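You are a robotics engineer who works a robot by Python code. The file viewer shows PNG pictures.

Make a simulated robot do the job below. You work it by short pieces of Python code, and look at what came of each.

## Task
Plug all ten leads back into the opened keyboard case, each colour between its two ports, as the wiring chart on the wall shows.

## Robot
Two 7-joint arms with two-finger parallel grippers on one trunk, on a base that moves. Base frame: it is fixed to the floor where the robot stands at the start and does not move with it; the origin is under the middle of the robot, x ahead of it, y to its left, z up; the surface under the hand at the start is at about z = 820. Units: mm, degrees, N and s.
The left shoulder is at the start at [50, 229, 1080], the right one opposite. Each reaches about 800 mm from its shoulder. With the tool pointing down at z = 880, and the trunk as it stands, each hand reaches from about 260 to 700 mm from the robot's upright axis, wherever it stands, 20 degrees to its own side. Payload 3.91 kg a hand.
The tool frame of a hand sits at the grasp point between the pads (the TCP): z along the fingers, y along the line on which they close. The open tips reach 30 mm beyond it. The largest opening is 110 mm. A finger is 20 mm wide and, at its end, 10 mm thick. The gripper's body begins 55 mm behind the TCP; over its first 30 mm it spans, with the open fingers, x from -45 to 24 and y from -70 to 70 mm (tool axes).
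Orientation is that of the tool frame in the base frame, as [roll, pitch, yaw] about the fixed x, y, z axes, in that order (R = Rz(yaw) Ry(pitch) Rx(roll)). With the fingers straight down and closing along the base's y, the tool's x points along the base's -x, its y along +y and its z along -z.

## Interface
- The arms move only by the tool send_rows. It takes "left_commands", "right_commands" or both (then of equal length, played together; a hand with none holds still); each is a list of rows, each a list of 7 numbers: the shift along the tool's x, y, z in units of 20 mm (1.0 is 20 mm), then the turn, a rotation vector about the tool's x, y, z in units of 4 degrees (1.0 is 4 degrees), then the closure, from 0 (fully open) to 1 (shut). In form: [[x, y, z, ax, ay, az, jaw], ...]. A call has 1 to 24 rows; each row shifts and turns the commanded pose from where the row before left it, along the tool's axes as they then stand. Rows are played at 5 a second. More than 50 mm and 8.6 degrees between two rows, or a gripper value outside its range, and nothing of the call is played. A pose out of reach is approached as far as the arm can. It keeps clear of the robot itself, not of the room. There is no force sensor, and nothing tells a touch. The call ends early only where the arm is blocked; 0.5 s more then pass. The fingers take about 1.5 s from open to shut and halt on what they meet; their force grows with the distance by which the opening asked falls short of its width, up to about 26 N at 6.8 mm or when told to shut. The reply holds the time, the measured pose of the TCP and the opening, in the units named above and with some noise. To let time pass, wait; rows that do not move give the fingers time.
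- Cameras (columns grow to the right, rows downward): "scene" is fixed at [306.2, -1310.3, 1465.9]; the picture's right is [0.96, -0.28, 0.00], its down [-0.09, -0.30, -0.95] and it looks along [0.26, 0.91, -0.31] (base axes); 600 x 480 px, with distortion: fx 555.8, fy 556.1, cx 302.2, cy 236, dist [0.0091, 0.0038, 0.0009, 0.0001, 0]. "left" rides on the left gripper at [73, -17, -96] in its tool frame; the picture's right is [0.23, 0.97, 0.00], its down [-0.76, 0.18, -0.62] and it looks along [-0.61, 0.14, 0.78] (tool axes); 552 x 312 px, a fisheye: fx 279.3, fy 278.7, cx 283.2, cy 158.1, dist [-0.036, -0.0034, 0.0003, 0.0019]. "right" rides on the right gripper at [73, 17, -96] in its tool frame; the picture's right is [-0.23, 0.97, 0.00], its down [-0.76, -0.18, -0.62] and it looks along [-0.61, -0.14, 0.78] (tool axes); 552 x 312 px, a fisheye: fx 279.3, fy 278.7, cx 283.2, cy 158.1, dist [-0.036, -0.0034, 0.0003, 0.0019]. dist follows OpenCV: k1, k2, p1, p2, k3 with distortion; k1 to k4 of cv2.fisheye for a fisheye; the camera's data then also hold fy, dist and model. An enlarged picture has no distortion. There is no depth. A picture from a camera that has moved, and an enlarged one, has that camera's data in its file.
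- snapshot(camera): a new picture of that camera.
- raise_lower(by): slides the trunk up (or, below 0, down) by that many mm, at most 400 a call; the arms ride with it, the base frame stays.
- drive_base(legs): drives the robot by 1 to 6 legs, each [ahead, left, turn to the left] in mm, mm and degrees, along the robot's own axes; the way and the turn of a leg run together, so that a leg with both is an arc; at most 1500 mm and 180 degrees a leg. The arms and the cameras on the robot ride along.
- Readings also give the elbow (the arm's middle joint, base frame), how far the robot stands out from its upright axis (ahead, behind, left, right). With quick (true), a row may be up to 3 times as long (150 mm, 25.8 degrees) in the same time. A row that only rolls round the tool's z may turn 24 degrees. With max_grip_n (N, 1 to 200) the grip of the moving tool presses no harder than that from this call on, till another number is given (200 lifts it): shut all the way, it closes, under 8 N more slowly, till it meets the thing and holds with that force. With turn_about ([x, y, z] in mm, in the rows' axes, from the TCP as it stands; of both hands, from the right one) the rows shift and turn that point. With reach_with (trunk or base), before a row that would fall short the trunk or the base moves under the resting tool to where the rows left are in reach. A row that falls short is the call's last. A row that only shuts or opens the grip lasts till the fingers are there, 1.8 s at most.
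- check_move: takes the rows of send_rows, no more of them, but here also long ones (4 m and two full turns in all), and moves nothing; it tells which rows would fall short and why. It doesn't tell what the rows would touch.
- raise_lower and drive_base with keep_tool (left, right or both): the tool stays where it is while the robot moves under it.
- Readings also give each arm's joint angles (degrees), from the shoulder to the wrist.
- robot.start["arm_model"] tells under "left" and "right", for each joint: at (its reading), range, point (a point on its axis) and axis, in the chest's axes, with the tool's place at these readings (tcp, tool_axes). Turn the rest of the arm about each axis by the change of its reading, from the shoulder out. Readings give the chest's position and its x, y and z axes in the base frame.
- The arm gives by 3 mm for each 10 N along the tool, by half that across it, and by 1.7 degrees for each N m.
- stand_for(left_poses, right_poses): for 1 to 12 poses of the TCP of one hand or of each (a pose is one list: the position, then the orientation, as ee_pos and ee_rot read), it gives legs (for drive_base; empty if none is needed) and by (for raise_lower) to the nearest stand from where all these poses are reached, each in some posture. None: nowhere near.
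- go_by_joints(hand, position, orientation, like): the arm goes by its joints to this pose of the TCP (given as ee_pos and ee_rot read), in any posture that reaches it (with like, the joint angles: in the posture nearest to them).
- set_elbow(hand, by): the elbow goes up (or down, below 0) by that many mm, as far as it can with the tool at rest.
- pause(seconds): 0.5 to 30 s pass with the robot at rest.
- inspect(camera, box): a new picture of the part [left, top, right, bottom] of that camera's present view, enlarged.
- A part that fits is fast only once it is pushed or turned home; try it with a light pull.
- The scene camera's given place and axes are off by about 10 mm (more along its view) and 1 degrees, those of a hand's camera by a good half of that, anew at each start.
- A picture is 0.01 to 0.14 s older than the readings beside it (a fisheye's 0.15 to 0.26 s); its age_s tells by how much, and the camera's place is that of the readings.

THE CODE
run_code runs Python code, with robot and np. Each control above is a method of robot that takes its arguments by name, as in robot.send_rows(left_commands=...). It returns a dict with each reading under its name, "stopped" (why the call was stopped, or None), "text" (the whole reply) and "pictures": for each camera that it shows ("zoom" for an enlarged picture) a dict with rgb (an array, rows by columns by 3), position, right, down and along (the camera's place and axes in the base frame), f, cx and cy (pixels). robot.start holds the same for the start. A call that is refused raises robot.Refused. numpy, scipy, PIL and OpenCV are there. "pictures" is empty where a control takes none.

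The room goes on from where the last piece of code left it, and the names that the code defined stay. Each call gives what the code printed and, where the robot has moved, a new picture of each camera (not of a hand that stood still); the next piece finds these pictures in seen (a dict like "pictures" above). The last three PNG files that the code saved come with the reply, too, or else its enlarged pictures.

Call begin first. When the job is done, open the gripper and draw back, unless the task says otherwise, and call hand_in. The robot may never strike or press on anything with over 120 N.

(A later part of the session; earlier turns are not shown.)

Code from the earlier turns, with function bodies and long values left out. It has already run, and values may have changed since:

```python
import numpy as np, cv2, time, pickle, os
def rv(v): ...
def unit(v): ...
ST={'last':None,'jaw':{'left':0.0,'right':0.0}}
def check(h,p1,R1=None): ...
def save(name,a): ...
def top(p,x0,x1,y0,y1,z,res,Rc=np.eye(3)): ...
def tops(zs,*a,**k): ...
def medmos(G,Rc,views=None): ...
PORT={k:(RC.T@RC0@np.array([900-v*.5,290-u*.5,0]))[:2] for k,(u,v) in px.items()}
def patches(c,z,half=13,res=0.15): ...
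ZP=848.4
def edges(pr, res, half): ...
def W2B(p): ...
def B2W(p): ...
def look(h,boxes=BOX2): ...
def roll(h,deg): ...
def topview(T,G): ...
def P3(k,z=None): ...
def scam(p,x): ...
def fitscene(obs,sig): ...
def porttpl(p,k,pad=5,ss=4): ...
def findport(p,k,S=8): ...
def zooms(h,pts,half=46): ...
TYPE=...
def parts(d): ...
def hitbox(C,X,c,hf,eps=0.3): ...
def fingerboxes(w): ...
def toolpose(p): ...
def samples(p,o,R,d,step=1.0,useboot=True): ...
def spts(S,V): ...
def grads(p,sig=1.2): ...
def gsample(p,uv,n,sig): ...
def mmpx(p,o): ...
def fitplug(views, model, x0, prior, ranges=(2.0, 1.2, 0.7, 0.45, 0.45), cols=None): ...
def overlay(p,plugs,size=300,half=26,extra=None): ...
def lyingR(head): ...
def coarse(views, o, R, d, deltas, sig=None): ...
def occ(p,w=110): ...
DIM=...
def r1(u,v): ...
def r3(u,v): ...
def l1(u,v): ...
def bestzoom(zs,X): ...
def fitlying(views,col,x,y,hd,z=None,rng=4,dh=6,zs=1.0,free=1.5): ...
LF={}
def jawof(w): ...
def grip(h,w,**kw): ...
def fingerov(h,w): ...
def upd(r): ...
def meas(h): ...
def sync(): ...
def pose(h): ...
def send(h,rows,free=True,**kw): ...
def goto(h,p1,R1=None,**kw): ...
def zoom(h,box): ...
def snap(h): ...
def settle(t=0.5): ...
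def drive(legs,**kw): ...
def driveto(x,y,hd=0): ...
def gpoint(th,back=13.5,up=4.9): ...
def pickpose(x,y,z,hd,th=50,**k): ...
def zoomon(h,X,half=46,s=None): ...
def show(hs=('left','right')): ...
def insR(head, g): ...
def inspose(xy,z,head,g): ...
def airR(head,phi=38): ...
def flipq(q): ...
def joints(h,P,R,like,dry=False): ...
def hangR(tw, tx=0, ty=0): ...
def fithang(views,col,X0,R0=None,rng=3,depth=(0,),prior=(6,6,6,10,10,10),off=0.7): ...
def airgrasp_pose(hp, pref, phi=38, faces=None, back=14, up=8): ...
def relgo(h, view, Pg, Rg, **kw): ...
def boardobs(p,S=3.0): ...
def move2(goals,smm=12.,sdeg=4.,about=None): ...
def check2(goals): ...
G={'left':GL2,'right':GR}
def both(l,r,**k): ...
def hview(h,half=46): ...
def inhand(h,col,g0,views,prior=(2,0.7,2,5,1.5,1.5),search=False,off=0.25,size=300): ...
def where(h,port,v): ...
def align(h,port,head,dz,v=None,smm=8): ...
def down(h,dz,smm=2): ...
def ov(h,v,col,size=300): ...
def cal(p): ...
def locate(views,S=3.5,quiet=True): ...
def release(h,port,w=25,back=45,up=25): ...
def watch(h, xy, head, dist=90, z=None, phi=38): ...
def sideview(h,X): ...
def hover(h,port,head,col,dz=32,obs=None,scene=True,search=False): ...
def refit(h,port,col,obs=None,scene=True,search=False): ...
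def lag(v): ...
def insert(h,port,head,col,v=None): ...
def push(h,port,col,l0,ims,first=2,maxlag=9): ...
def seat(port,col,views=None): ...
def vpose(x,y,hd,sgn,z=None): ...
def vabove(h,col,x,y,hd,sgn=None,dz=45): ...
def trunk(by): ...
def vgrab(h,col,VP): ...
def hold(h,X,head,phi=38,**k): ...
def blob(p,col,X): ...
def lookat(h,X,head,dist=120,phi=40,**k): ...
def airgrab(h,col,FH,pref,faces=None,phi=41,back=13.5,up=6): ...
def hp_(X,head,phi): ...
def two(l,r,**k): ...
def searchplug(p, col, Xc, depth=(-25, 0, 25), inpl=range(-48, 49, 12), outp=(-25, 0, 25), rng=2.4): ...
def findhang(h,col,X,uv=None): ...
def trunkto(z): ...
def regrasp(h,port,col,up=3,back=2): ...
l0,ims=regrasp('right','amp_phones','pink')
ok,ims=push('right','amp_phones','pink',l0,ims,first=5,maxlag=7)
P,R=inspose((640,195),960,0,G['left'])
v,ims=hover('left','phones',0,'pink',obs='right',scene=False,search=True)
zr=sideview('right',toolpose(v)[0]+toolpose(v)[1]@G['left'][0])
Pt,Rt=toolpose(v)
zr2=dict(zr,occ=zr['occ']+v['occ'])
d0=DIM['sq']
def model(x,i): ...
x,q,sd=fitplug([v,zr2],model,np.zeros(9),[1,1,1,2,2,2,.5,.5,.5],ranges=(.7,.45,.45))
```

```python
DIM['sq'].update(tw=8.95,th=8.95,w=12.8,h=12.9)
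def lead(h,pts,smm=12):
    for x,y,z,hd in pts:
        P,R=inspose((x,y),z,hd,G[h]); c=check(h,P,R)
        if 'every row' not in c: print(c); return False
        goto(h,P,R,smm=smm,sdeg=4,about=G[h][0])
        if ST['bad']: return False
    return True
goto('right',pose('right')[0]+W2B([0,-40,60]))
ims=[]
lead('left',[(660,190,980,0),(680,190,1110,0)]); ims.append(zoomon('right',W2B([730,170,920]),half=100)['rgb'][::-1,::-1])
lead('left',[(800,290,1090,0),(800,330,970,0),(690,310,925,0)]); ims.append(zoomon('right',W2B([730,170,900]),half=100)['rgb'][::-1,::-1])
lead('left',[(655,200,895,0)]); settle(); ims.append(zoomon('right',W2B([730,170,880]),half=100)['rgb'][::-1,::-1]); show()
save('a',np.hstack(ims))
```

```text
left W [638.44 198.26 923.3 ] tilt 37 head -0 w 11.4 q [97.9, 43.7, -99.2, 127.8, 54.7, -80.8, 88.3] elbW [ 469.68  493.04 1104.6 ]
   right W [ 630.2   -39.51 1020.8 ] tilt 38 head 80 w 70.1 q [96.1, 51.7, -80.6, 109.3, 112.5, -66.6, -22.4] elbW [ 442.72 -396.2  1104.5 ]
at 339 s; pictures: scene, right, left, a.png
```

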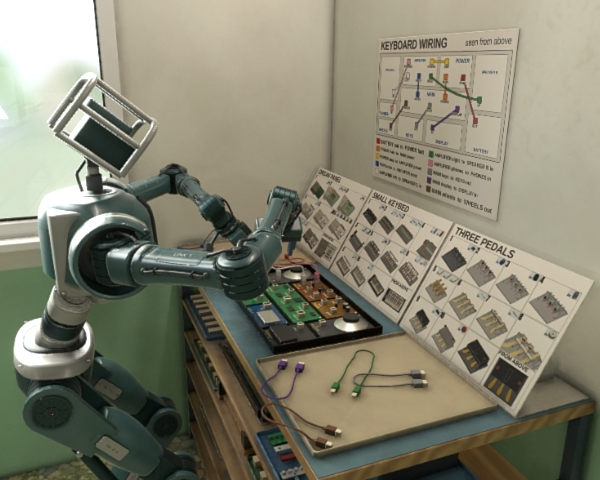

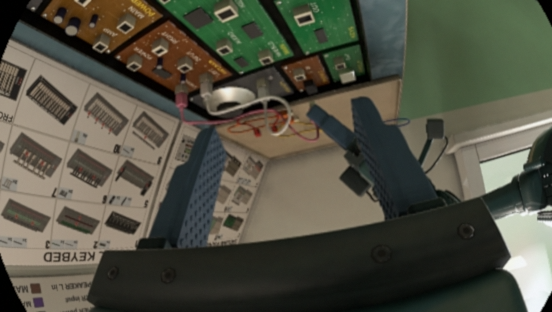

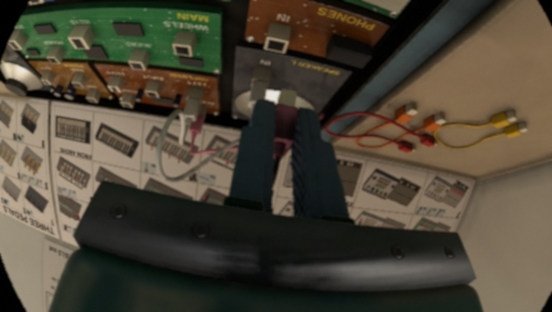

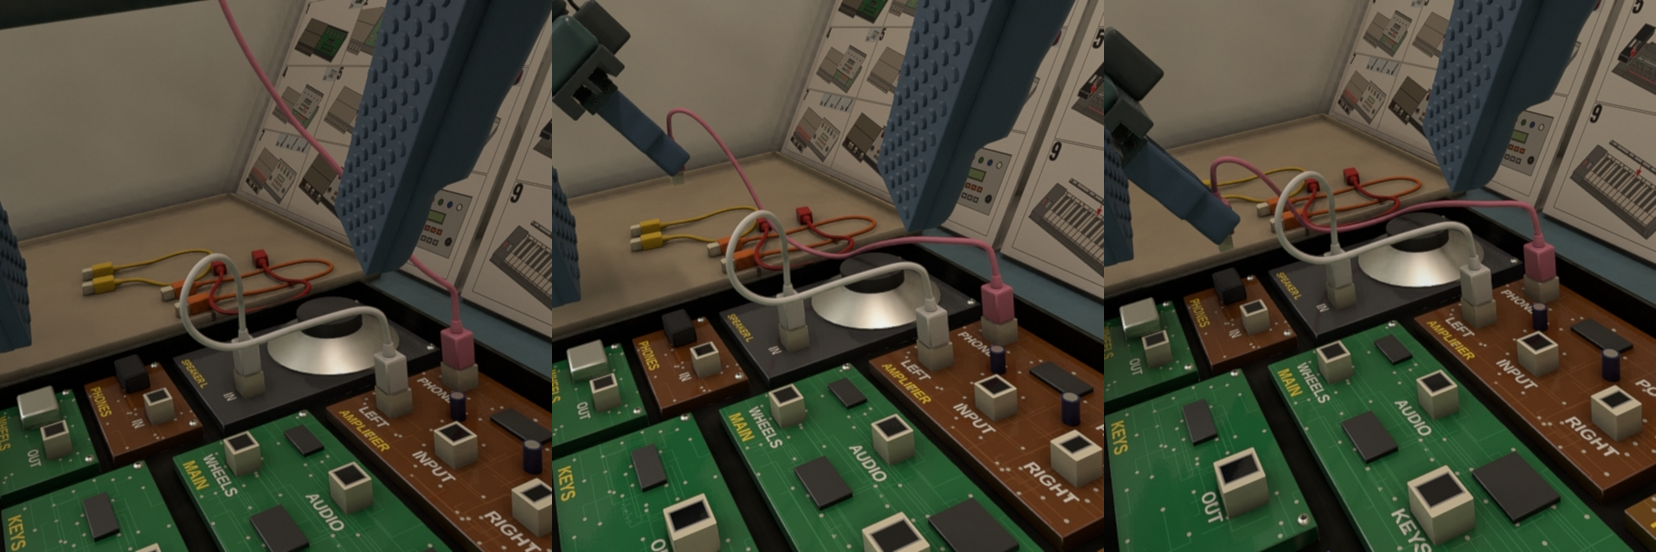

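```python
def rimblock(h):
    o,R=G[h]; c=np.array([10,0,30.])-o; a=R[:,2]; n=np.array([-a[2],0,a[0]]); e=np.array([-10,0,30.])-o
    s0,n0,s1,n1=c@a,c@n,e@a,e@n; lim=-9.5
    return s0 if n0>lim else s0+(s1-s0)*(lim-n0)/(n1-n0)
def plugin(h,port,head,col,v):
    rb=rimblock(h); print('  fingertip below shoulder by %.1f'%rb)
    align(h,port,head,14,v); ims=[]
    for it in range(3):
        v=hview(h)[0]; e=where(h,port,v)
        if np.hypot(*e[:2])<0.45 or it==2: break
        P,R=inspose(PORT[port],ZP+13,head,G[h]); Pt,Rt=toolpose(v); P0,R0=v['E']; d=P-Pt; d[:2]*=0.75
        goto(h,P0+d,R@Rt.T@R0,smm=3,free=False); settle()
    l0=lag(v)[2]; ims.append(ov(h,v,col))
    down(h,e[2]-6); v=hview(h)[0]; e=where(h,port,v); ims.append(ov(h,v,col))
    if e[2]>9.2: print('  NOT ENTERED'); down(h,-7); return False,ims
    if rb>-0.2:
        st=8
        for it in range(6):
            down(h,st); st=2; v=hview(h)[0]; e=where(h,port,v)
            if e[2]<rb+1.5 or lag(v)[2]-l0<-10: break
        down(h,lag(v)[2]-l0)
        if e[2]>3.3: print('  NOT CLICKED'); return False,ims+[ov(h,v,col)]
        l0,im=regrasp(h,port,col,up=rb+2,back=1); ims+=im[:1]
        return push(h,port,col,l0,ims,first=7,maxlag=10)
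    return push(h,port,col,l0,ims,first=9,maxlag=10.5)
v,ims=hover('left','phones',0,'pink',obs='right',scene=False)
ok,im=plugin('left','phones',0,'pink',v); print(ok); save('a',np.hstack(ims)); save('b',np.hstack(im))
```

```text
locate left n 69 in 58 shift W [-0.   -0.01  0.01] [0. 0. 0.] sd [0.07 0.11 0.1 ]
  locate right n 147 in 143 shift W [ 0.25 -0.5   0.22] [-0.04  0.06  0.11] sd [0.13 0.08 0.12]
  in hand left [ 4.51  0.3  32.85] tilt 37.4 side 0.3 [(43, 1.0), (38, 0.76)] sd [0.14 0.08 0.27 0.32 0.63 0.68]
  left vs phones: shoulder [ 0.25 -0.79 33.15] tip [ 0.23 -0.7 ] lean [-0.12  0.53] twist 0.7 | cmd-actual [-0.11  1.11 -1.13]
  fingertip below shoulder by 1.1
  left vs phones: shoulder [ 0.25 -0.79 33.15] tip [ 0.23 -0.7 ] lean [-0.12  0.53] twist 0.7 | cmd-actual [-0.11  1.11 -1.13]
  left vs phones: shoulder [ 0.17  0.66 13.81] tip [0.2  0.64] lean [ 0.15 -0.12] twist 0.2 | cmd-actual [-0.21  0.44 -0.89]
  left vs phones: shoulder [ 0.67 -0.8  13.69] tip [ 0.7  -0.82] lean [ 0.14 -0.12] twist 0.2 | cmd-actual [-0.79  1.39 -1.54]
  left vs phones: shoulder [ 0.03  0.67 12.64] tip [0.05 0.65] lean [ 0.14 -0.11] twist -0.3 | cmd-actual [-0.6   0.38 -1.14]
  left vs phones: shoulder [ 0.01 -0.09  7.76] tip [ 0.01 -0.09] lean [-0.    0.01] twist -0.3 | cmd-actual [-0.65  1.21 -2.94]
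  left vs phones: shoulder [-0.09 -0.08  4.68] tip [ 0.01 -0.09] lean [ 0.58 -0.07] twist -0.3 | cmd-actual [-0.26  1.16 -7.69]
  left vs phones: shoulder [-0.06 -0.13  1.06] tip [-0.01 -0.13] lean [0.31 0.02] twist -0.2 | cmd-actual [-0.42  1.27 -6.14]
  new grasp [ 5.15  0.04 36.15]
  left vs phones: shoulder [-0.01 -0.1   1.03] tip [-0.06 -0.11] lean [-0.28 -0.09] twist -0.4 | cmd-actual [-0.25  0.97 -1.2 ]
  left vs phones: shoulder [-0.08 -0.28  0.13] tip [-0.01 -0.3 ] lean [ 0.39 -0.13] twist -0.5 | cmd-actual [ 0.19  1.11 -7.09]
  pull test:
  left vs phones: shoulder [-0.   -0.27  0.16] tip [-0.1 -0.3] lean [-0.55 -0.16] twist -0.5 | cmd-actual [-0.41  1.06  0.71]
True
at 357 s; pictures: scene, left, a.png, b.png
```

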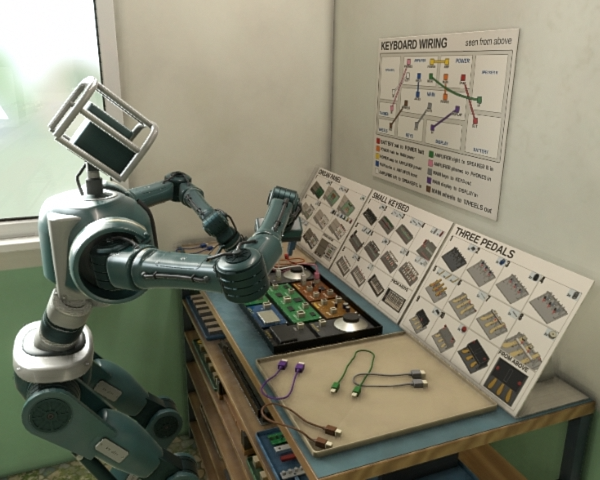

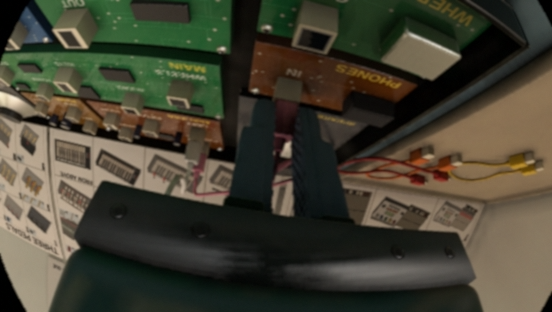

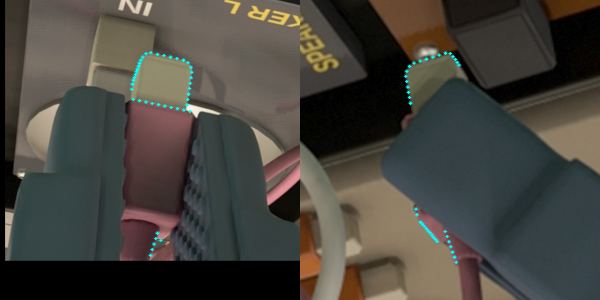

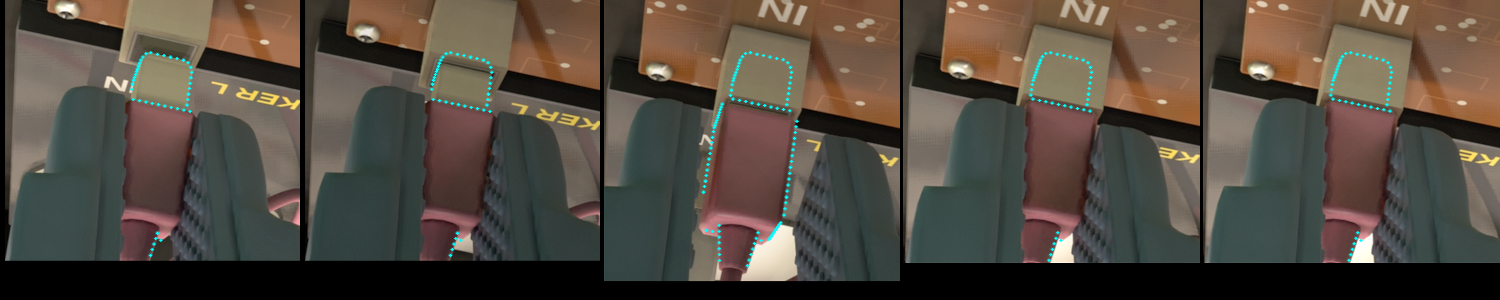

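```python
def plugin(h,port,head,col,v):
    rb=rimblock(h); print('  fingertip below shoulder by %.1f'%rb)
    P,R=inspose(PORT[port],ZP+14,head,G[h]); Pt,Rt=toolpose(v); d=P-Pt; d[:2]*=0.85; goto(h,v['E'][0]+d,R@Rt.T@v['E'][1],smm=8,free=False); settle(); ims=[]
    for it in range(3):
        v=hview(h)[0]; e=where(h,port,v)
        if np.hypot(*e[:2])<0.6 or it==2: break
        P,R=inspose(PORT[port],ZP+13,head,G[h]); Pt,Rt=toolpose(v); P0,R0=v['E']; d=P-Pt; d[:2]*=0.5
        goto(h,P0+d,R@Rt.T@R0,smm=3,free=False); settle()
    l0=lag(v)[2]; ims.append(ov(h,v,col))
    if np.hypot(*e[:2])>1.3: print('  NOT ALIGNED'); return False,ims
    down(h,e[2]-6); v=hview(h)[0]; e=where(h,port,v); ims.append(ov(h,v,col))
    if e[2]>9.2: print('  NOT ENTERED'); down(h,-7); return False,ims
    if rb>-0.2:
        st=8
        for it in range(6):
            down(h,st); st=2; v=hview(h)[0]; e=where(h,port,v)
            if e[2]<rb+1.5 or lag(v)[2]-l0<-10: break
        down(h,lag(v)[2]-l0)
        if e[2]>3.3: print('  NOT CLICKED'); return False,ims+[ov(h,v,col)]
        l0,im=regrasp(h,port,col,up=rb+2,back=1); ims+=im[:1]
        return push(h,port,col,l0,ims,first=7,maxlag=10)
    return push(h,port,col,l0,ims,first=9,maxlag=10.5)
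release('left','phones',w=24,back=35,up=40); P,R=pose('left'); goto('left',P+W2B([0,20,120]),R)
hold('right',[620,-130,1090],60,40); driveto(183,0,0)
hold('left',[640,330,1080],0,20)
x=LF['yellow',0]; VP=vabove('left','yellow',x[0],x[1],x[3])
if VP: save('a',overlay(VP[2],[(W2B(VP[1][:3]),lyingR(VP[1][3]),DIM['sq'])],300,half=35))
save('b',zoomon('scene',W2B([730,170,880]),half=60)['rgb'])
```

```text
base W [183.1   -3.16] hd -0.0 stopped None
  sgn 1 turn 22 every row is in reach
  sgn -1 turn 170 every row is in reach
  lying [680.16 476.86 828.44 169.52  -0.77  -0.07] [(123, 1.0)]
   left W [693.08 474.89 898.4 ] tilt 0 head 169 w 30.2 q [91.5, 62.6, -90.8, 70.0, 90.5, -91.0, -3.4] elbW [ 393.99  491.88 1085.1 ]
at 372 s; pictures: scene, right, left, a.png, b.png
```

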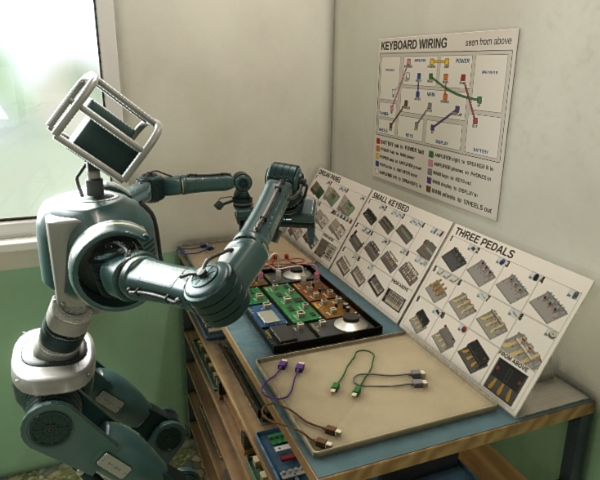

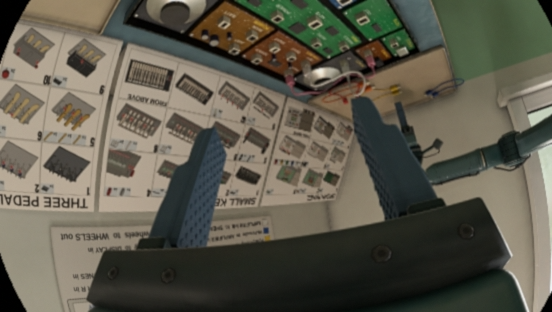

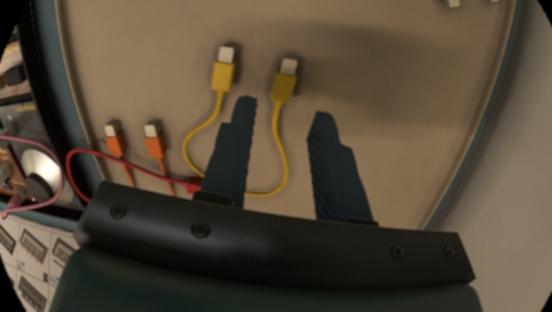

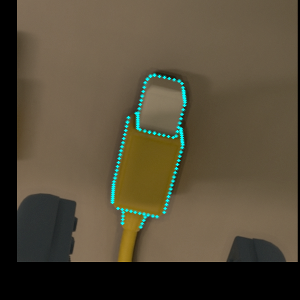

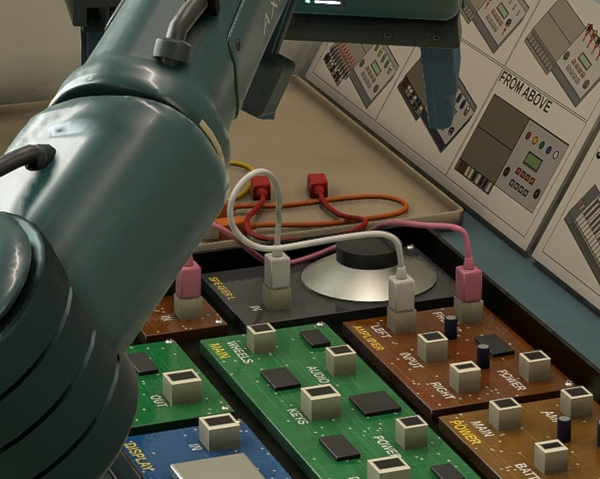

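```python
vgrab('left','yellow',VP)
P,R=pose('left'); goto('left',P+W2B([0,0,80]),R,smm=10); trunkto(1220)
hold('left',[685,460,1150],-20,35,smm=10); ims=[zoomon('scene',W2B([700,440,980]),half=90)['rgb']]
hold('left',[660,400,1260],-50,50,smm=10); hold('left',[640,50,1260],-70,55,smm=10)
grip('right',42); X=[650,20,1020]; lookat('right',X,55,dist=130); settle(3); show()
FH=findhang('right','yellow',W2B(X))
if FH: save('a',np.hstack(FH[2]+[cv2.resize(ims[0],(375,300))]))
```

```text
lying [680.67 477.   828.89 169.46  -1.44   0.01] [(121, 0.96)]
  width 11.6
  chest z 1224.6 None
   left W [ 633.39   68.61 1273.1 ] tilt 55 head -70 w 11.6 q [104.1, 51.2, -76.4, 110.3, 114.6, -54.8, -8.4] elbW [ 435.39  453.76 1277.4 ]
   right W [ 562.82 -105.22 1065.6 ] tilt 40 head 55 w 41.8 q [85.7, 60.9, -87.7, 137.5, 70.3, -54.2, 27.1] elbW [ 401.87 -490.9  1212.4 ]
  hang [ 664.12    8.5  1036.09] axis [ 0.02  0.05 -1.  ] twist 31.5 [(112, 0.84)] sd [0.71 0.94 0.22 0.89 0.73 0.9 ]
at 400 s; pictures: scene, right, left, a.png
```

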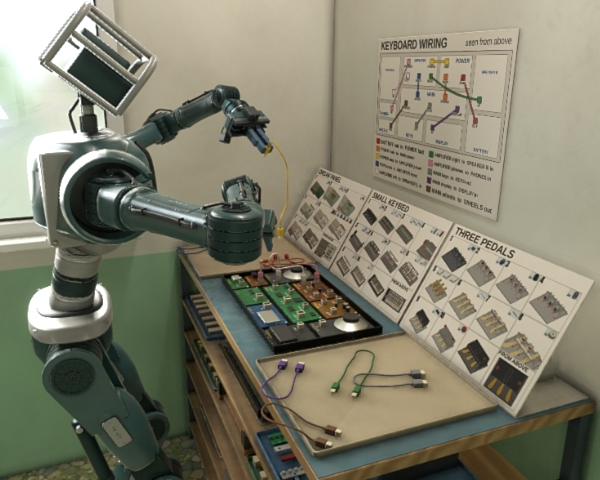

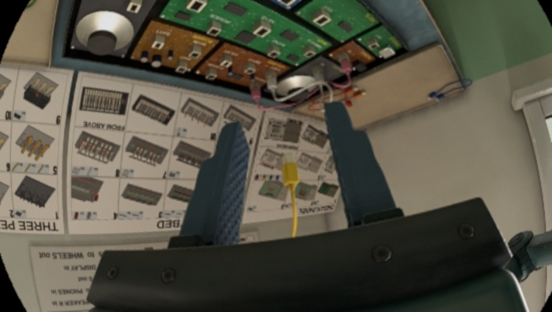

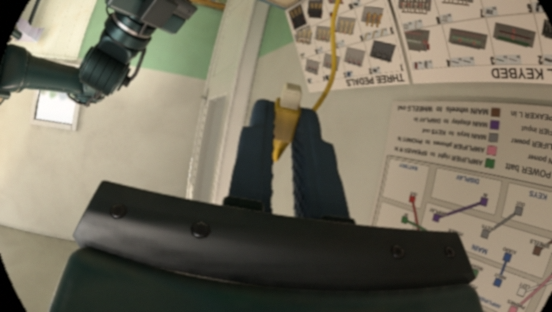

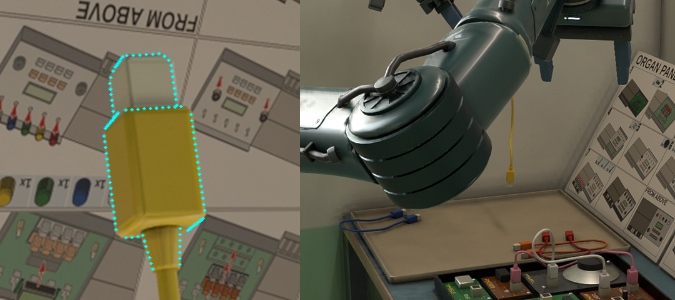

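```python
def swap(up,col,hang,x=660,zlow=1040):
    # 'up' holds its plug well and rises; the other hand sinks, lets go and looks at the hanging plug
    lo='left' if up=='right' else 'right'; s=1 if up=='left' else -1; dv=hang-60; lat=min(190,hang-70)
    def tw(u,l,**k): return two(u,l,**k) if up=='left' else two(l,u,**k)
    zm=zlow+dv*0.55
    ok=tw((x,s*lat/2,zm-35,-s*55,42),(x,-s*lat/2,zm+35,s*72,55),smm=14)
    ok=ok and tw((x,s*lat/2,zm+40,-s*70,45),(x,-s*lat/2,zm-50,s*72,55),smm=14)
    ok=ok and tw((x,s*42,zlow+dv,-s*70,45),(x,-s*38,zlow,s*72,55),smm=12)
    if not ok: return None
    settle(); grip(lo,42); G.pop(lo,None); P,R=pose(lo); goto(lo,P+W2B([-15,-s*55,0]),R,smm=15)
    X=[x+8,s*12,zlow+dv-hang+32]; lookat(lo,X,s*65,dist=125); settle(3)
    return findhang(lo,col,W2B(X))
ok,ims=airgrab('right','yellow',FH,50,back=15.5); print(ok)
if ok:
    FH=swap('right','yellow',224); show()
    if FH: ims+=FH[2]
save('a',np.hstack(ims))
```

```text
heading 32 faces 0
  hang [ 668.83    9.11 1034.73] axis [-0.03  0.05 -1.  ] twist 26.7 [(100, 0.78)] sd [0.73 0.49 0.24 0.83 1.18 1.02]
  hang [ 668.63    9.12 1034.8 ] axis [-0.02  0.05 -1.  ] twist 26.1 [(100, 0.76)] sd [0.74 0.5  0.26 0.81 1.25 1.  ]
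  hang [ 665.38    7.76 1034.75] axis [-0.01  0.06 -1.  ] twist 25.3 [(108, 0.87)] sd [0.56 0.28 0.26 0.51 0.99 0.61]
  rest along -2.5 side -0.9 up 0.5 turn [ 0.34 -0.54  0.43]
  hang [ 666.06    7.35 1035.64] axis [-0.01  0.06 -1.  ] twist 25.2 [(104, 0.89)] sd [0.56 0.28 0.24 0.52 1.   0.6 ]
  rest along -0.3 side 0.7 up 0.7 turn [0.14 0.04 0.3 ]
  width 11.4
  in hand right [ 4.91 -0.61 36.34] tilt 40.5 side 0.6 [(44, 0.93)] sd [0.53 0.17 1.14 1.32 0.78 0.75]
True
  hang [671.95 -14.17 999.38] axis [-0.48 -0.26 -0.84] twist 21.8 [(112, 0.81)] sd [0.7  0.98 0.37 0.82 0.73 0.89]
   left W [ 606.97  122.92 1057.9 ] tilt 40 head -65 w 41.6 q [85.0, 61.3, -88.8, 123.7, 89.2, -48.7, -4.2] elbW [ 400.01  486.76 1211.3 ]
   right W [ 654.42  -60.63 1222.9 ] tilt 45 head 70 w 11.4 q [93.8, 43.7, -70.3, 106.2, 103.2, -65.7, -5.3] elbW [ 470.49 -430.94 1248.3 ]
at 420 s; pictures: scene, right, left, a.png
```

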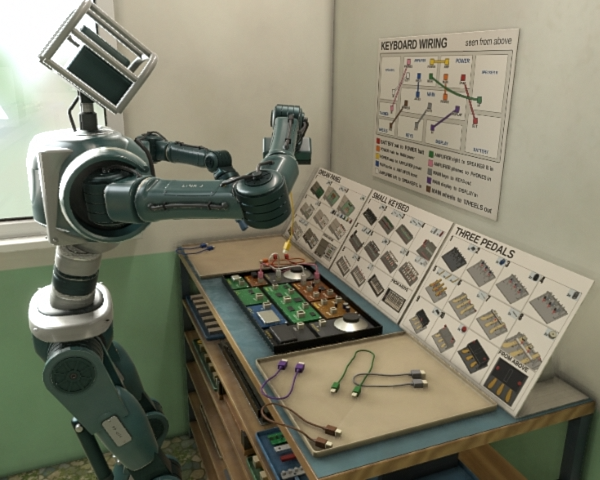

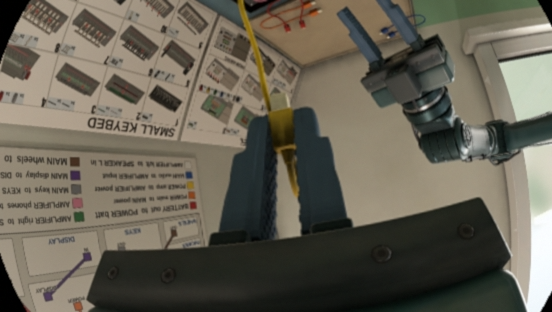

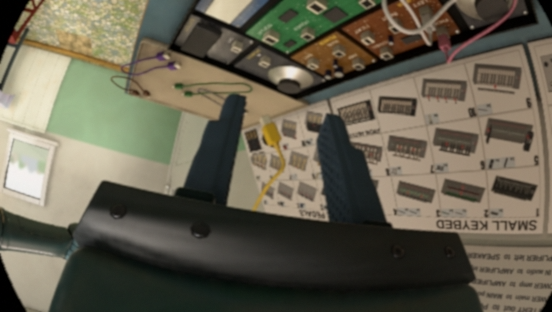

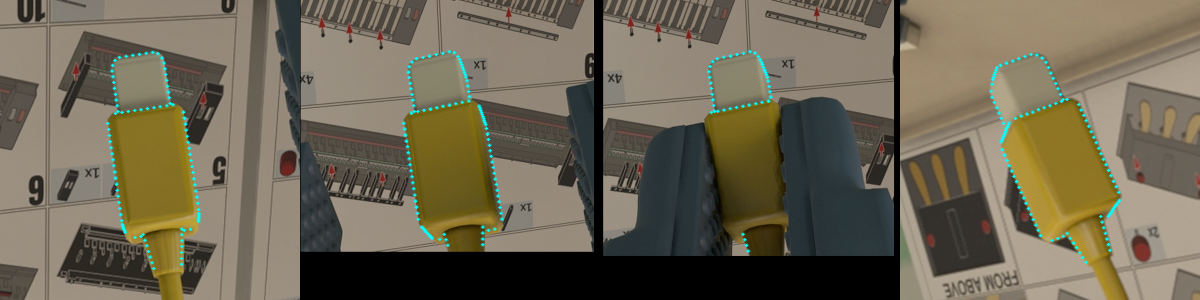

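```python
ok,ims=airgrab('left','yellow',FH,-60,back=15.5); print(ok); save('a',np.hstack(ims)); show()
```

```text
heading -66 faces 1
  hang [672.1  -15.89 998.29] axis [-0.49 -0.22 -0.84] twist 19.0 [(111, 0.94)] sd [0.34 0.72 0.2  0.83 0.55 0.74]
  hang [672.08 -15.93 998.24] axis [-0.49 -0.22 -0.84] twist 19.1 [(111, 0.96)] sd [0.35 0.75 0.21 0.87 0.55 0.77]
  hang [671.03 -14.65 997.62] axis [-0.48 -0.24 -0.84] twist 18.8 [(110, 0.91)] sd [0.23 0.65 0.28 0.7  0.47 0.77]
  rest along -1.4 side -1.2 up 0.7 turn [ 0.27 -1.28  0.36]
  width 11.1
  in hand left [ 6.04  0.63 35.85] tilt 39.9 side -1.1 [(45, 0.96)] sd [0.51 0.18 1.16 1.15 0.76 0.73]
True
   left W [ 680.74   11.51 1023.6 ] tilt 52 head -100 w 11.1 q [75.0, 31.7, -82.9, 81.9, 123.5, -58.2, -22.8] elbW [ 500.4   374.29 1158.1 ]
   right W [ 653.59  -60.84 1221.9 ] tilt 45 head 70 w 11.4 q [93.6, 43.7, -70.3, 106.4, 103.0, -65.5, -5.4] elbW [ 470.87 -430.17 1249.7 ]
at 428 s; pictures: scene, left, a.png
```

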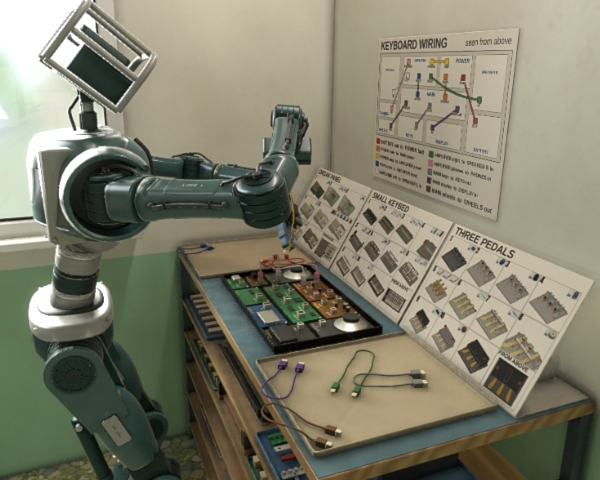

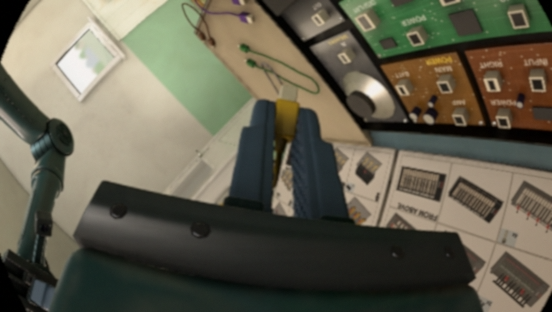

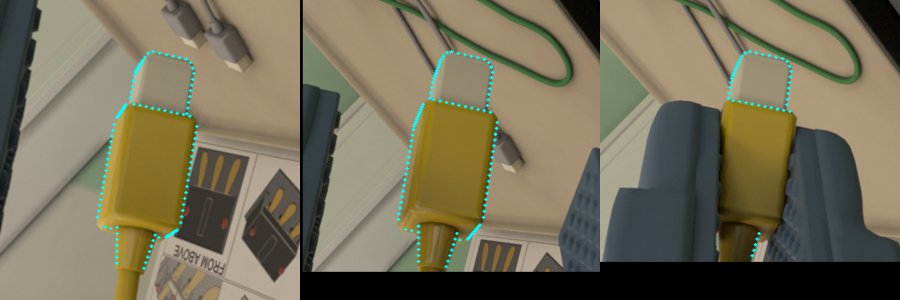

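```python
ok=both((680,20,1080,-60),(665,-110,1170,70),smm=14) and both((700,25,1150,-10),(690,-125,1150,70),smm=14)
if ok:
    trunkto(1075)
    ok=both((815,27,930,0),(790,-120,935,70),smm=12) and both((820,26.9,ZP+33,0),(795,-115,915,72),smm=10)
if ok:
    settle(); v,ims=refit('left','amp_power','yellow',obs='right',scene=False,search=True); save('a',np.hstack(ims)); show()
```

```text
chest z 1073.2 None
  locate left n 24 in 24 shift W [ 0.07 -0.03  0.09] [-0.    0.04  0.01] sd [0.14 0.14 0.17]
  locate right n 111 in 107 shift W [-1.25  0.21  1.07] [-0.01  0.02  0.08] sd [0.09 0.08 0.12]
  in hand left [ 7.74  0.15 32.17] tilt 38.1 side -0.5 [(45, 0.91), (28, 0.79)] sd [0.13 0.09 0.3  0.82 0.74 0.73]
  left vs amp_power: shoulder [-5.95 -0.27 36.61] tip [-5.72 -0.18] lean [1.31 0.53] twist 0.2 | cmd-actual [ 1.78 -0.47 -1.69]
   left W [801.3   25.16 913.5 ] tilt 40 head 1 w 11.1 q [96.4, 14.1, -102.5, 80.7, 58.8, -67.5, 76.2] elbW [ 534.69  284.22 1109.4 ]
   right W [ 788.69 -134.78  944.  ] tilt 41 head 71 w 11.4 q [80.4, 36.9, -71.6, 73.1, 104.0, -67.5, -41.0] elbW [ 493.08 -402.05 1038.9 ]
at 440 s; pictures: scene, right, left, a.png
```

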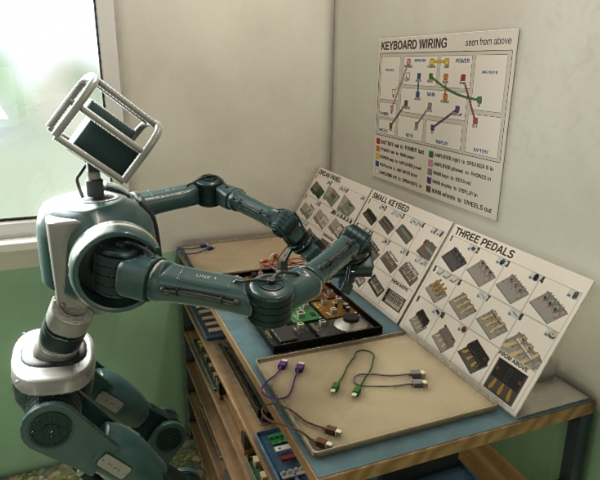

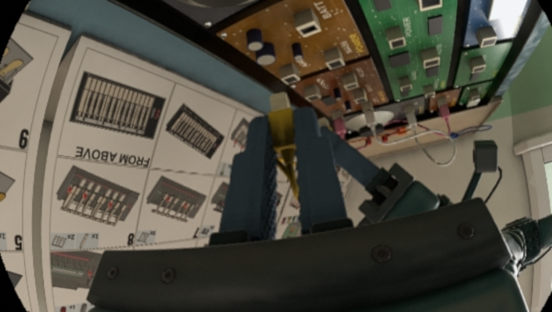

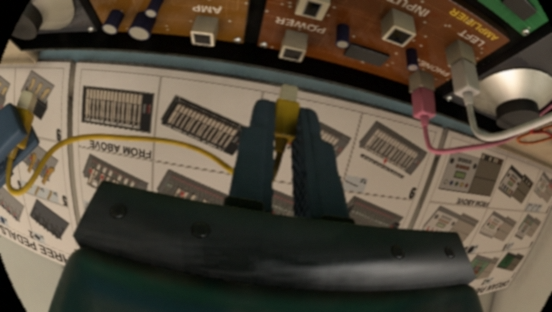

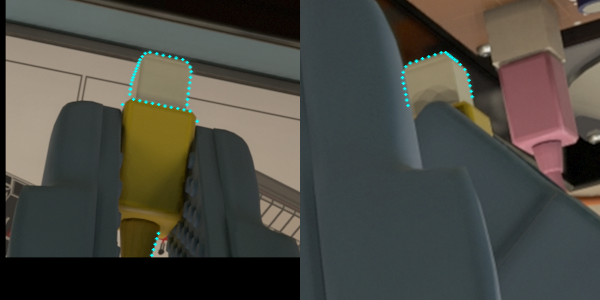

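```python
DIM={'sq':dict(L=19.35,w=12.38,h=12.48,tl=9.95,tw=8.68,th=8.68),'nar':dict(L=19.35,w=12.38,h=12.48,tl=9.95,tw=8.68,th=4.78),'big':dict(L=19.35,w=16.3,h=12.48,tl=9.95,tw=12.6,th=8.68)}
g1,_=inhand('left','yellow',G['left'],[v],prior=(5,1,5,5,1.5,1.5))
v,ims=refit('left','amp_power','yellow',obs='right',scene=False)
ok,im=plugin('left','amp_power',0,'yellow',v); print(ok); save('a',np.hstack(im))
```

```text
in hand left [ 8.84 -0.15 30.24] tilt 38.4 side -0.5 [(49, 0.86)] sd [0.73 0.25 1.66 1.22 0.87 0.79]
  locate left n 24 in 24 shift W [ 0.08 -0.03  0.08] [-0.    0.04  0.01] sd [0.14 0.14 0.16]
  locate right n 111 in 107 shift W [-0.01 -0.   -0.01] [-0.01  0.01  0.08] sd [0.09 0.08 0.11]
  in hand left [ 7.93  0.19 32.29] tilt 39.3 side -0.9 [(46, 0.96), (26, 0.96)] sd [0.13 0.09 0.3  0.88 0.65 0.67]
  left vs amp_power: shoulder [-6.02 -0.22 36.4 ] tip [-6.01 -0.2 ] lean [0.07 0.12] twist -0.4 | cmd-actual [ 1.77 -0.47 -1.68]
  fingertip below shoulder by -0.5
  left vs amp_power: shoulder [-1.58  0.17 14.3 ] tip [-1.56  0.19] lean [0.09 0.1 ] twist 0.1 | cmd-actual [ 2.49 -0.59 -1.96]
  left vs amp_power: shoulder [-0.34  0.7  13.2 ] tip [-0.32  0.72] lean [0.11 0.12] twist 0.1 | cmd-actual [ 2.07 -1.16 -2.13]
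  left vs amp_power: shoulder [-0.68 -0.11 12.12] tip [-0.66 -0.09] lean [0.13 0.13] twist 0.1 | cmd-actual [ 2.62 -0.65 -1.22]
  left vs amp_power: shoulder [-0.46 -0.15  7.52] tip [-0.48 -0.17] lean [-0.11 -0.1 ] twist 0.3 | cmd-actual [ 2.28 -0.68 -2.8 ]
  left vs amp_power: shoulder [-0.54 -0.09  4.05] tip [-0.47 -0.13] lean [ 0.44 -0.22] twist 0.3 | cmd-actual [ 2.65 -0.82 -8.19]
  left vs amp_power: shoulder [-0.43 -0.05  0.83] tip [-0.37 -0.09] lean [ 0.3  -0.26] twist 0.3 | cmd-actual [ 2.46 -0.88 -7.01]
  left vs amp_power: shoulder [-0.42 -0.05  0.12] tip [-0.34 -0.1 ] lean [ 0.45 -0.27] twist 0.3 | cmd-actual [ 2.53 -0.88 -8.26]
  pull test:
  left vs amp_power: shoulder [-0.34 -0.04  0.13] tip [-0.42 -0.08] lean [-0.44 -0.23] twist 0.1 | cmd-actual [ 1.98 -0.9   0.75]
True
at 452 s; pictures: scene, left, a.png
```

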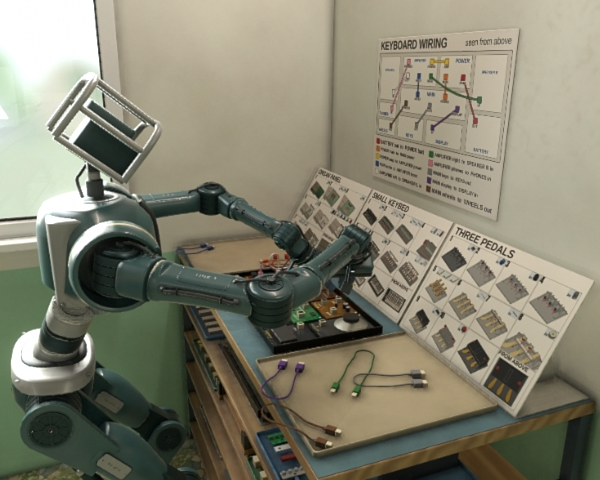

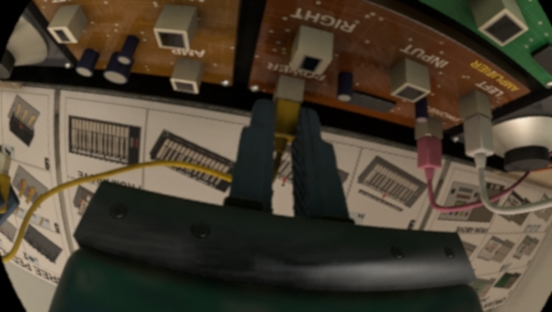

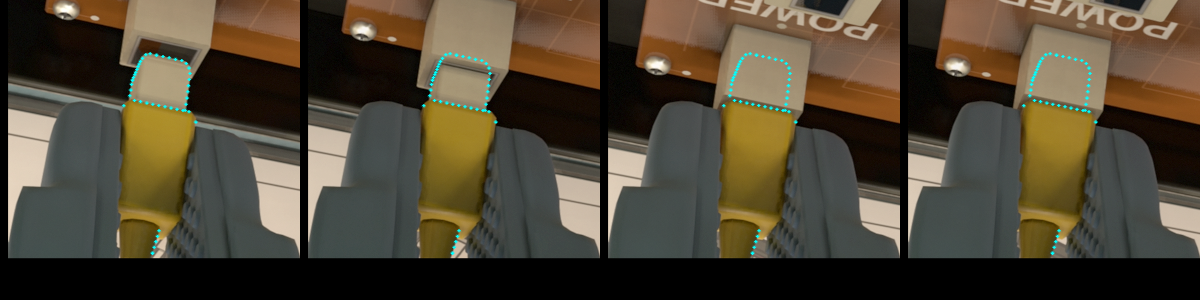

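```python
for d in DIM.values(): d['tl']=10.1; d['tw']=round(d['tw']+0.14,2); d['th']=round(d['th']+0.14,2)
release('left','amp_power',w=24,back=45,up=40); P,R=pose('left'); goto('left',P+W2B([-30,20,70]),R); grip('left',70)
watch('left',PORT['pow_amp'],-60,dist=170,z=ZP+125,phi=30)
lead('right',[(825,-70,915,20)])
v,ims=hover('right','pow_amp',0,'yellow',obs='left',scene=True,search=True); save('a',np.hstack(ims)); show()
```

```text
locate right n 22 in 21 shift W [ 0.04 -0.02  0.07] [0.   0.03 0.01] sd [0.13 0.17 0.17]
  locate left n 115 in 112 shift W [-0.03  0.03  0.04] [ 0.04 -0.03  0.05] sd [0.14 0.09 0.14]
  in hand right [ 7.13 -0.12 32.4 ] tilt 39.6 side 0.4 [(45, 0.93), (32, 0.97), (33, 0.94)] sd [0.11 0.07 0.22 0.57 0.65 0.62]
  right vs pow_amp: shoulder [-6.08  2.53 34.9 ] tip [-5.91  2.54] lean [0.97 0.06] twist -0.6 | cmd-actual [ 1.68 -1.82 -0.82]
   left W [ 726.08  133.1  1004.6 ] tilt 30 head -60 w 69.7 q [95.8, 43.1, -82.9, 91.4, 100.5, -71.3, -11.8] elbW [ 469.85  424.49 1110.1 ]
   right W [799.56 -27.33 912.4 ] tilt 41 head -1 w 11.4 q [84.2, 15.2, -87.1, 81.7, 46.0, -75.7, 71.3] elbW [ 539.34 -291.41 1056.  ]
at 466 s; pictures: scene, right, left, a.png
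```

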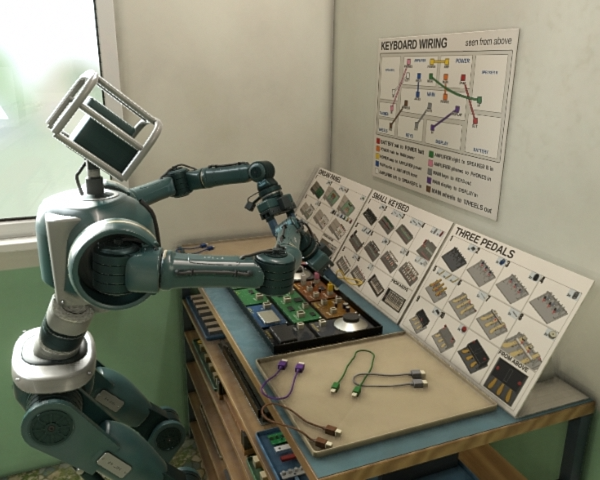

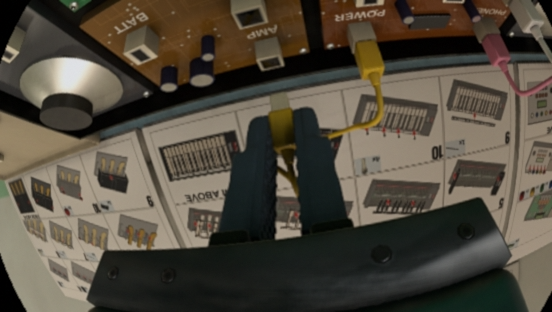

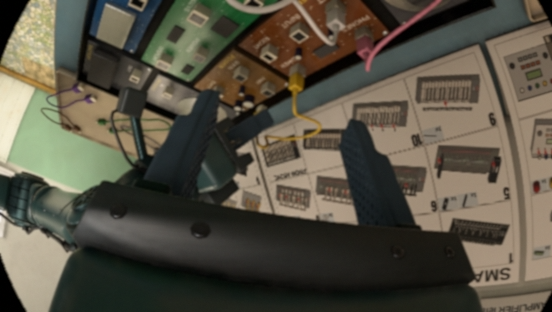

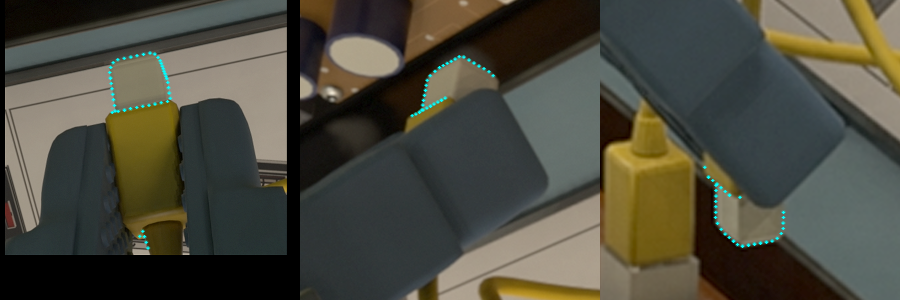

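```python
ok,im=plugin('right','pow_amp',0,'yellow',v); print(ok); save('a',np.hstack(im))
if ok:
    release('right','pow_amp',w=24,back=45,up=40); P,R=pose('right'); goto('right',P+W2B([-60,-60,100]),R); hold('right',[620,-330,1090],30,40)
    settle(); save('b',zoomon('scene',W2B([770,50,880]),half=70)['rgb'])
    P,R=pose('left'); goto('left',P+W2B([0,60,70]),R); hold('left',[740,400,1060],-20,10)
    save('c',topview([look('left')],(640,920,220,520,828,0.5)))
```

```text
fingertip below shoulder by -0.0
  right vs pow_amp: shoulder [-1.31 -0.44 13.23] tip [-1.3  -0.48] lean [ 0.05 -0.2 ] twist -0.2 | cmd-actual [ 2.03 -1.14 -0.03]
  right vs pow_amp: shoulder [-0.07  0.34 13.37] tip [-0.06  0.31] lean [ 0.08 -0.18] twist -0.2 | cmd-actual [ 1.48 -1.76 -0.37]
  right vs pow_amp: shoulder [-0.37  0.08  7.97] tip [-0.31  0.05] lean [ 0.34 -0.18] twist -0.2 | cmd-actual [ 1.9  -1.52 -2.27]
  right vs pow_amp: shoulder [-0.37  0.11  4.44] tip [-0.23  0.08] lean [ 0.81 -0.14] twist -0.3 | cmd-actual [ 2.15 -1.53 -6.62]
  right vs pow_amp: shoulder [-0.39  0.1   3.9 ] tip [-0.22  0.08] lean [ 0.95 -0.11] twist -0.3 | cmd-actual [ 2.24 -1.51 -8.04]
  right vs pow_amp: shoulder [-0.28  0.09  0.48] tip [-0.14  0.07] lean [ 0.74 -0.09] twist -0.2 | cmd-actual [ 2.02 -1.48 -6.68]
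  new grasp [ 8.05 -0.19 34.93]
  right vs pow_amp: shoulder [-0.26  0.08  0.47] tip [-0.22  0.05] lean [ 0.19 -0.16] twist -0.2 | cmd-actual [ 1.59 -1.59 -1.08]
  right vs pow_amp: shoulder [-0.31  0.06  0.34] tip [-0.15  0.06] lean [0.9  0.03] twist -0.1 | cmd-actual [ 2.05 -1.46 -7.75]
  pull test:
  right vs pow_amp: shoulder [-0.19  0.03  0.28] tip [-0.18  0.01] lean [ 0.03 -0.14] twist -0.1 | cmd-actual [ 1.43 -1.53  0.96]
True
at 495 s; pictures: scene, right, left, a.png, b.png, c.png
```

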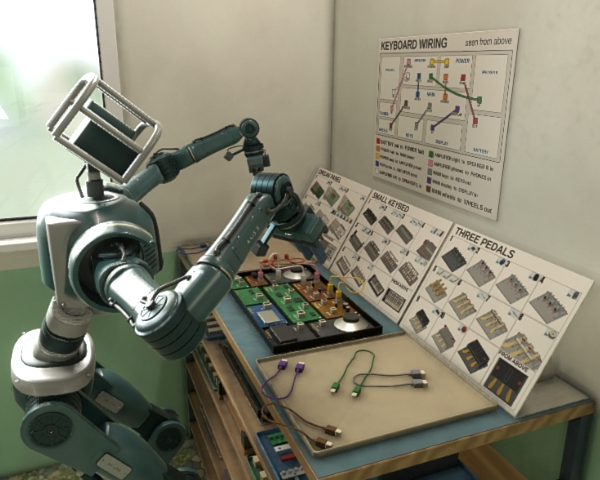

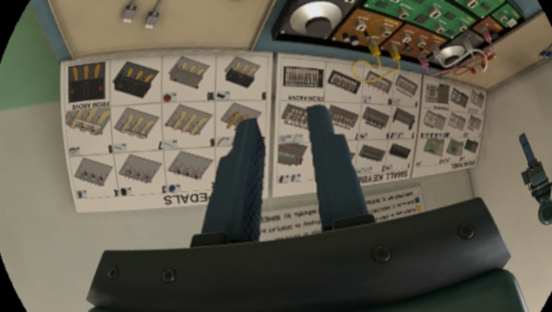

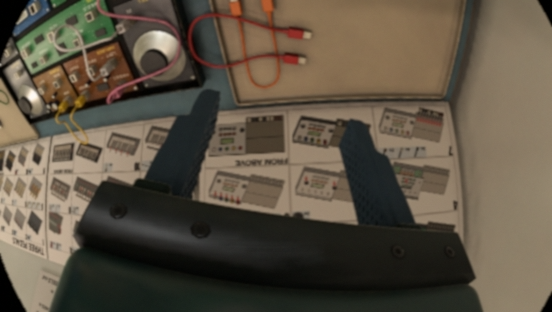

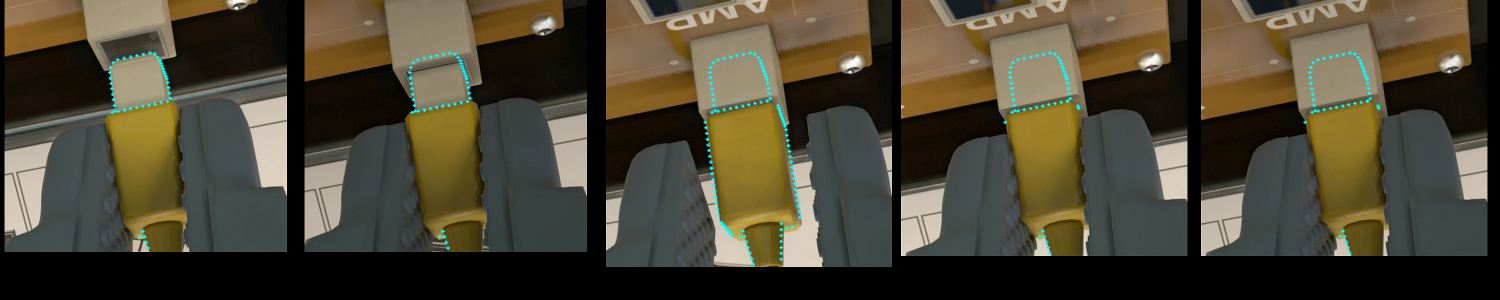

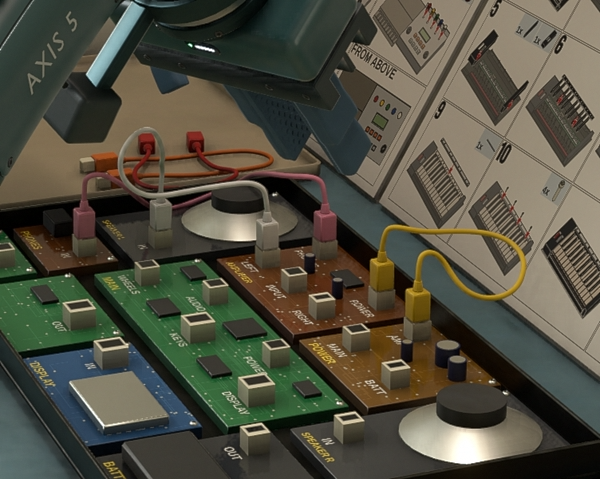

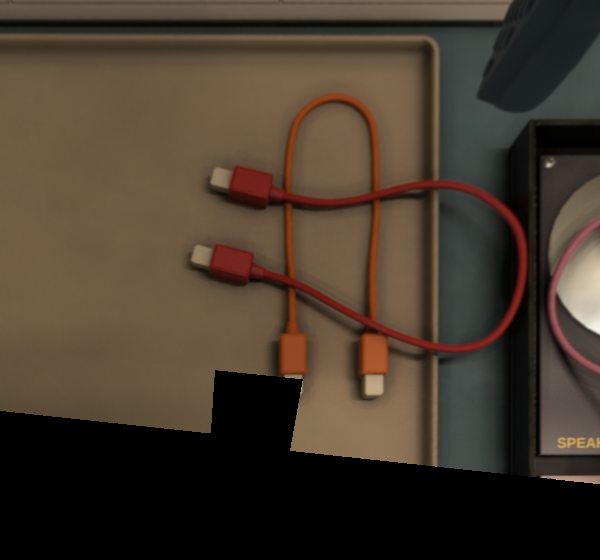

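```python
x=LF['red',1]; VP=vabove('left','red',x[0],x[1],x[3],sgn=1)
ims=[overlay(VP[2],[(W2B(VP[1][:3]),lyingR(VP[1][3]),DIM['nar'])],300,half=35)]
vgrab('left','red',VP)
P,R=pose('left'); goto('left',P+W2B([0,0,90]),R,smm=10); trunkto(1250)
hold('left',[775,400,1200],-80,35,smm=10); ims.append(cv2.resize(zoomon('scene',W2B([780,400,980]),half=90)['rgb'],(375,300)))
hold('left',[680,380,1310],-70,50,smm=10); hold('left',[640,50,1310],-70,55,smm=10)
grip('right',42); X=[655,15,1025]; lookat('right',X,55,dist=130); settle(4); show()
FH=findhang('right','red',W2B(X))
if FH: save('a',np.hstack(FH[2]+ims))
```

```text
sgn 1 turn 86 every row is in reach
  lying [788.16 414.05 829.84  75.16   0.85   0.9 ] [(115, 0.97)]
   left W [786.54 404.62 900.4 ] tilt 0 head 120 w 29.5 q [91.6, 38.3, -91.2, 42.0, 91.0, -90.9, -101.4] elbW [ 487.56  402.71 1086.1 ]
  lying [790.33 413.49 829.55  75.     0.63   0.79] [(113, 0.99)]
  width 12.0
  chest z 1247.0 None
   left W [ 633.62   70.9  1325.2 ] tilt 55 head -70 w 12.0 q [104.1, 49.6, -72.2, 107.5, 115.1, -59.1, -7.2] elbW [ 439.69  448.51 1305.4 ]
   right W [ 568.01 -109.56 1072.8 ] tilt 40 head 55 w 42.4 q [72.0, 60.9, -77.8, 135.7, 67.1, -55.9, 22.7] elbW [ 396.93 -488.09 1200.4 ]
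  hang [ 662.46   11.6  1041.06] axis [-0.02 -0.03 -1.  ] twist 29.4 [(105, 0.88)] sd [0.71 1.02 0.23 0.88 0.67 1.01]
at 533 s; pictures: scene, right, left, a.png
```

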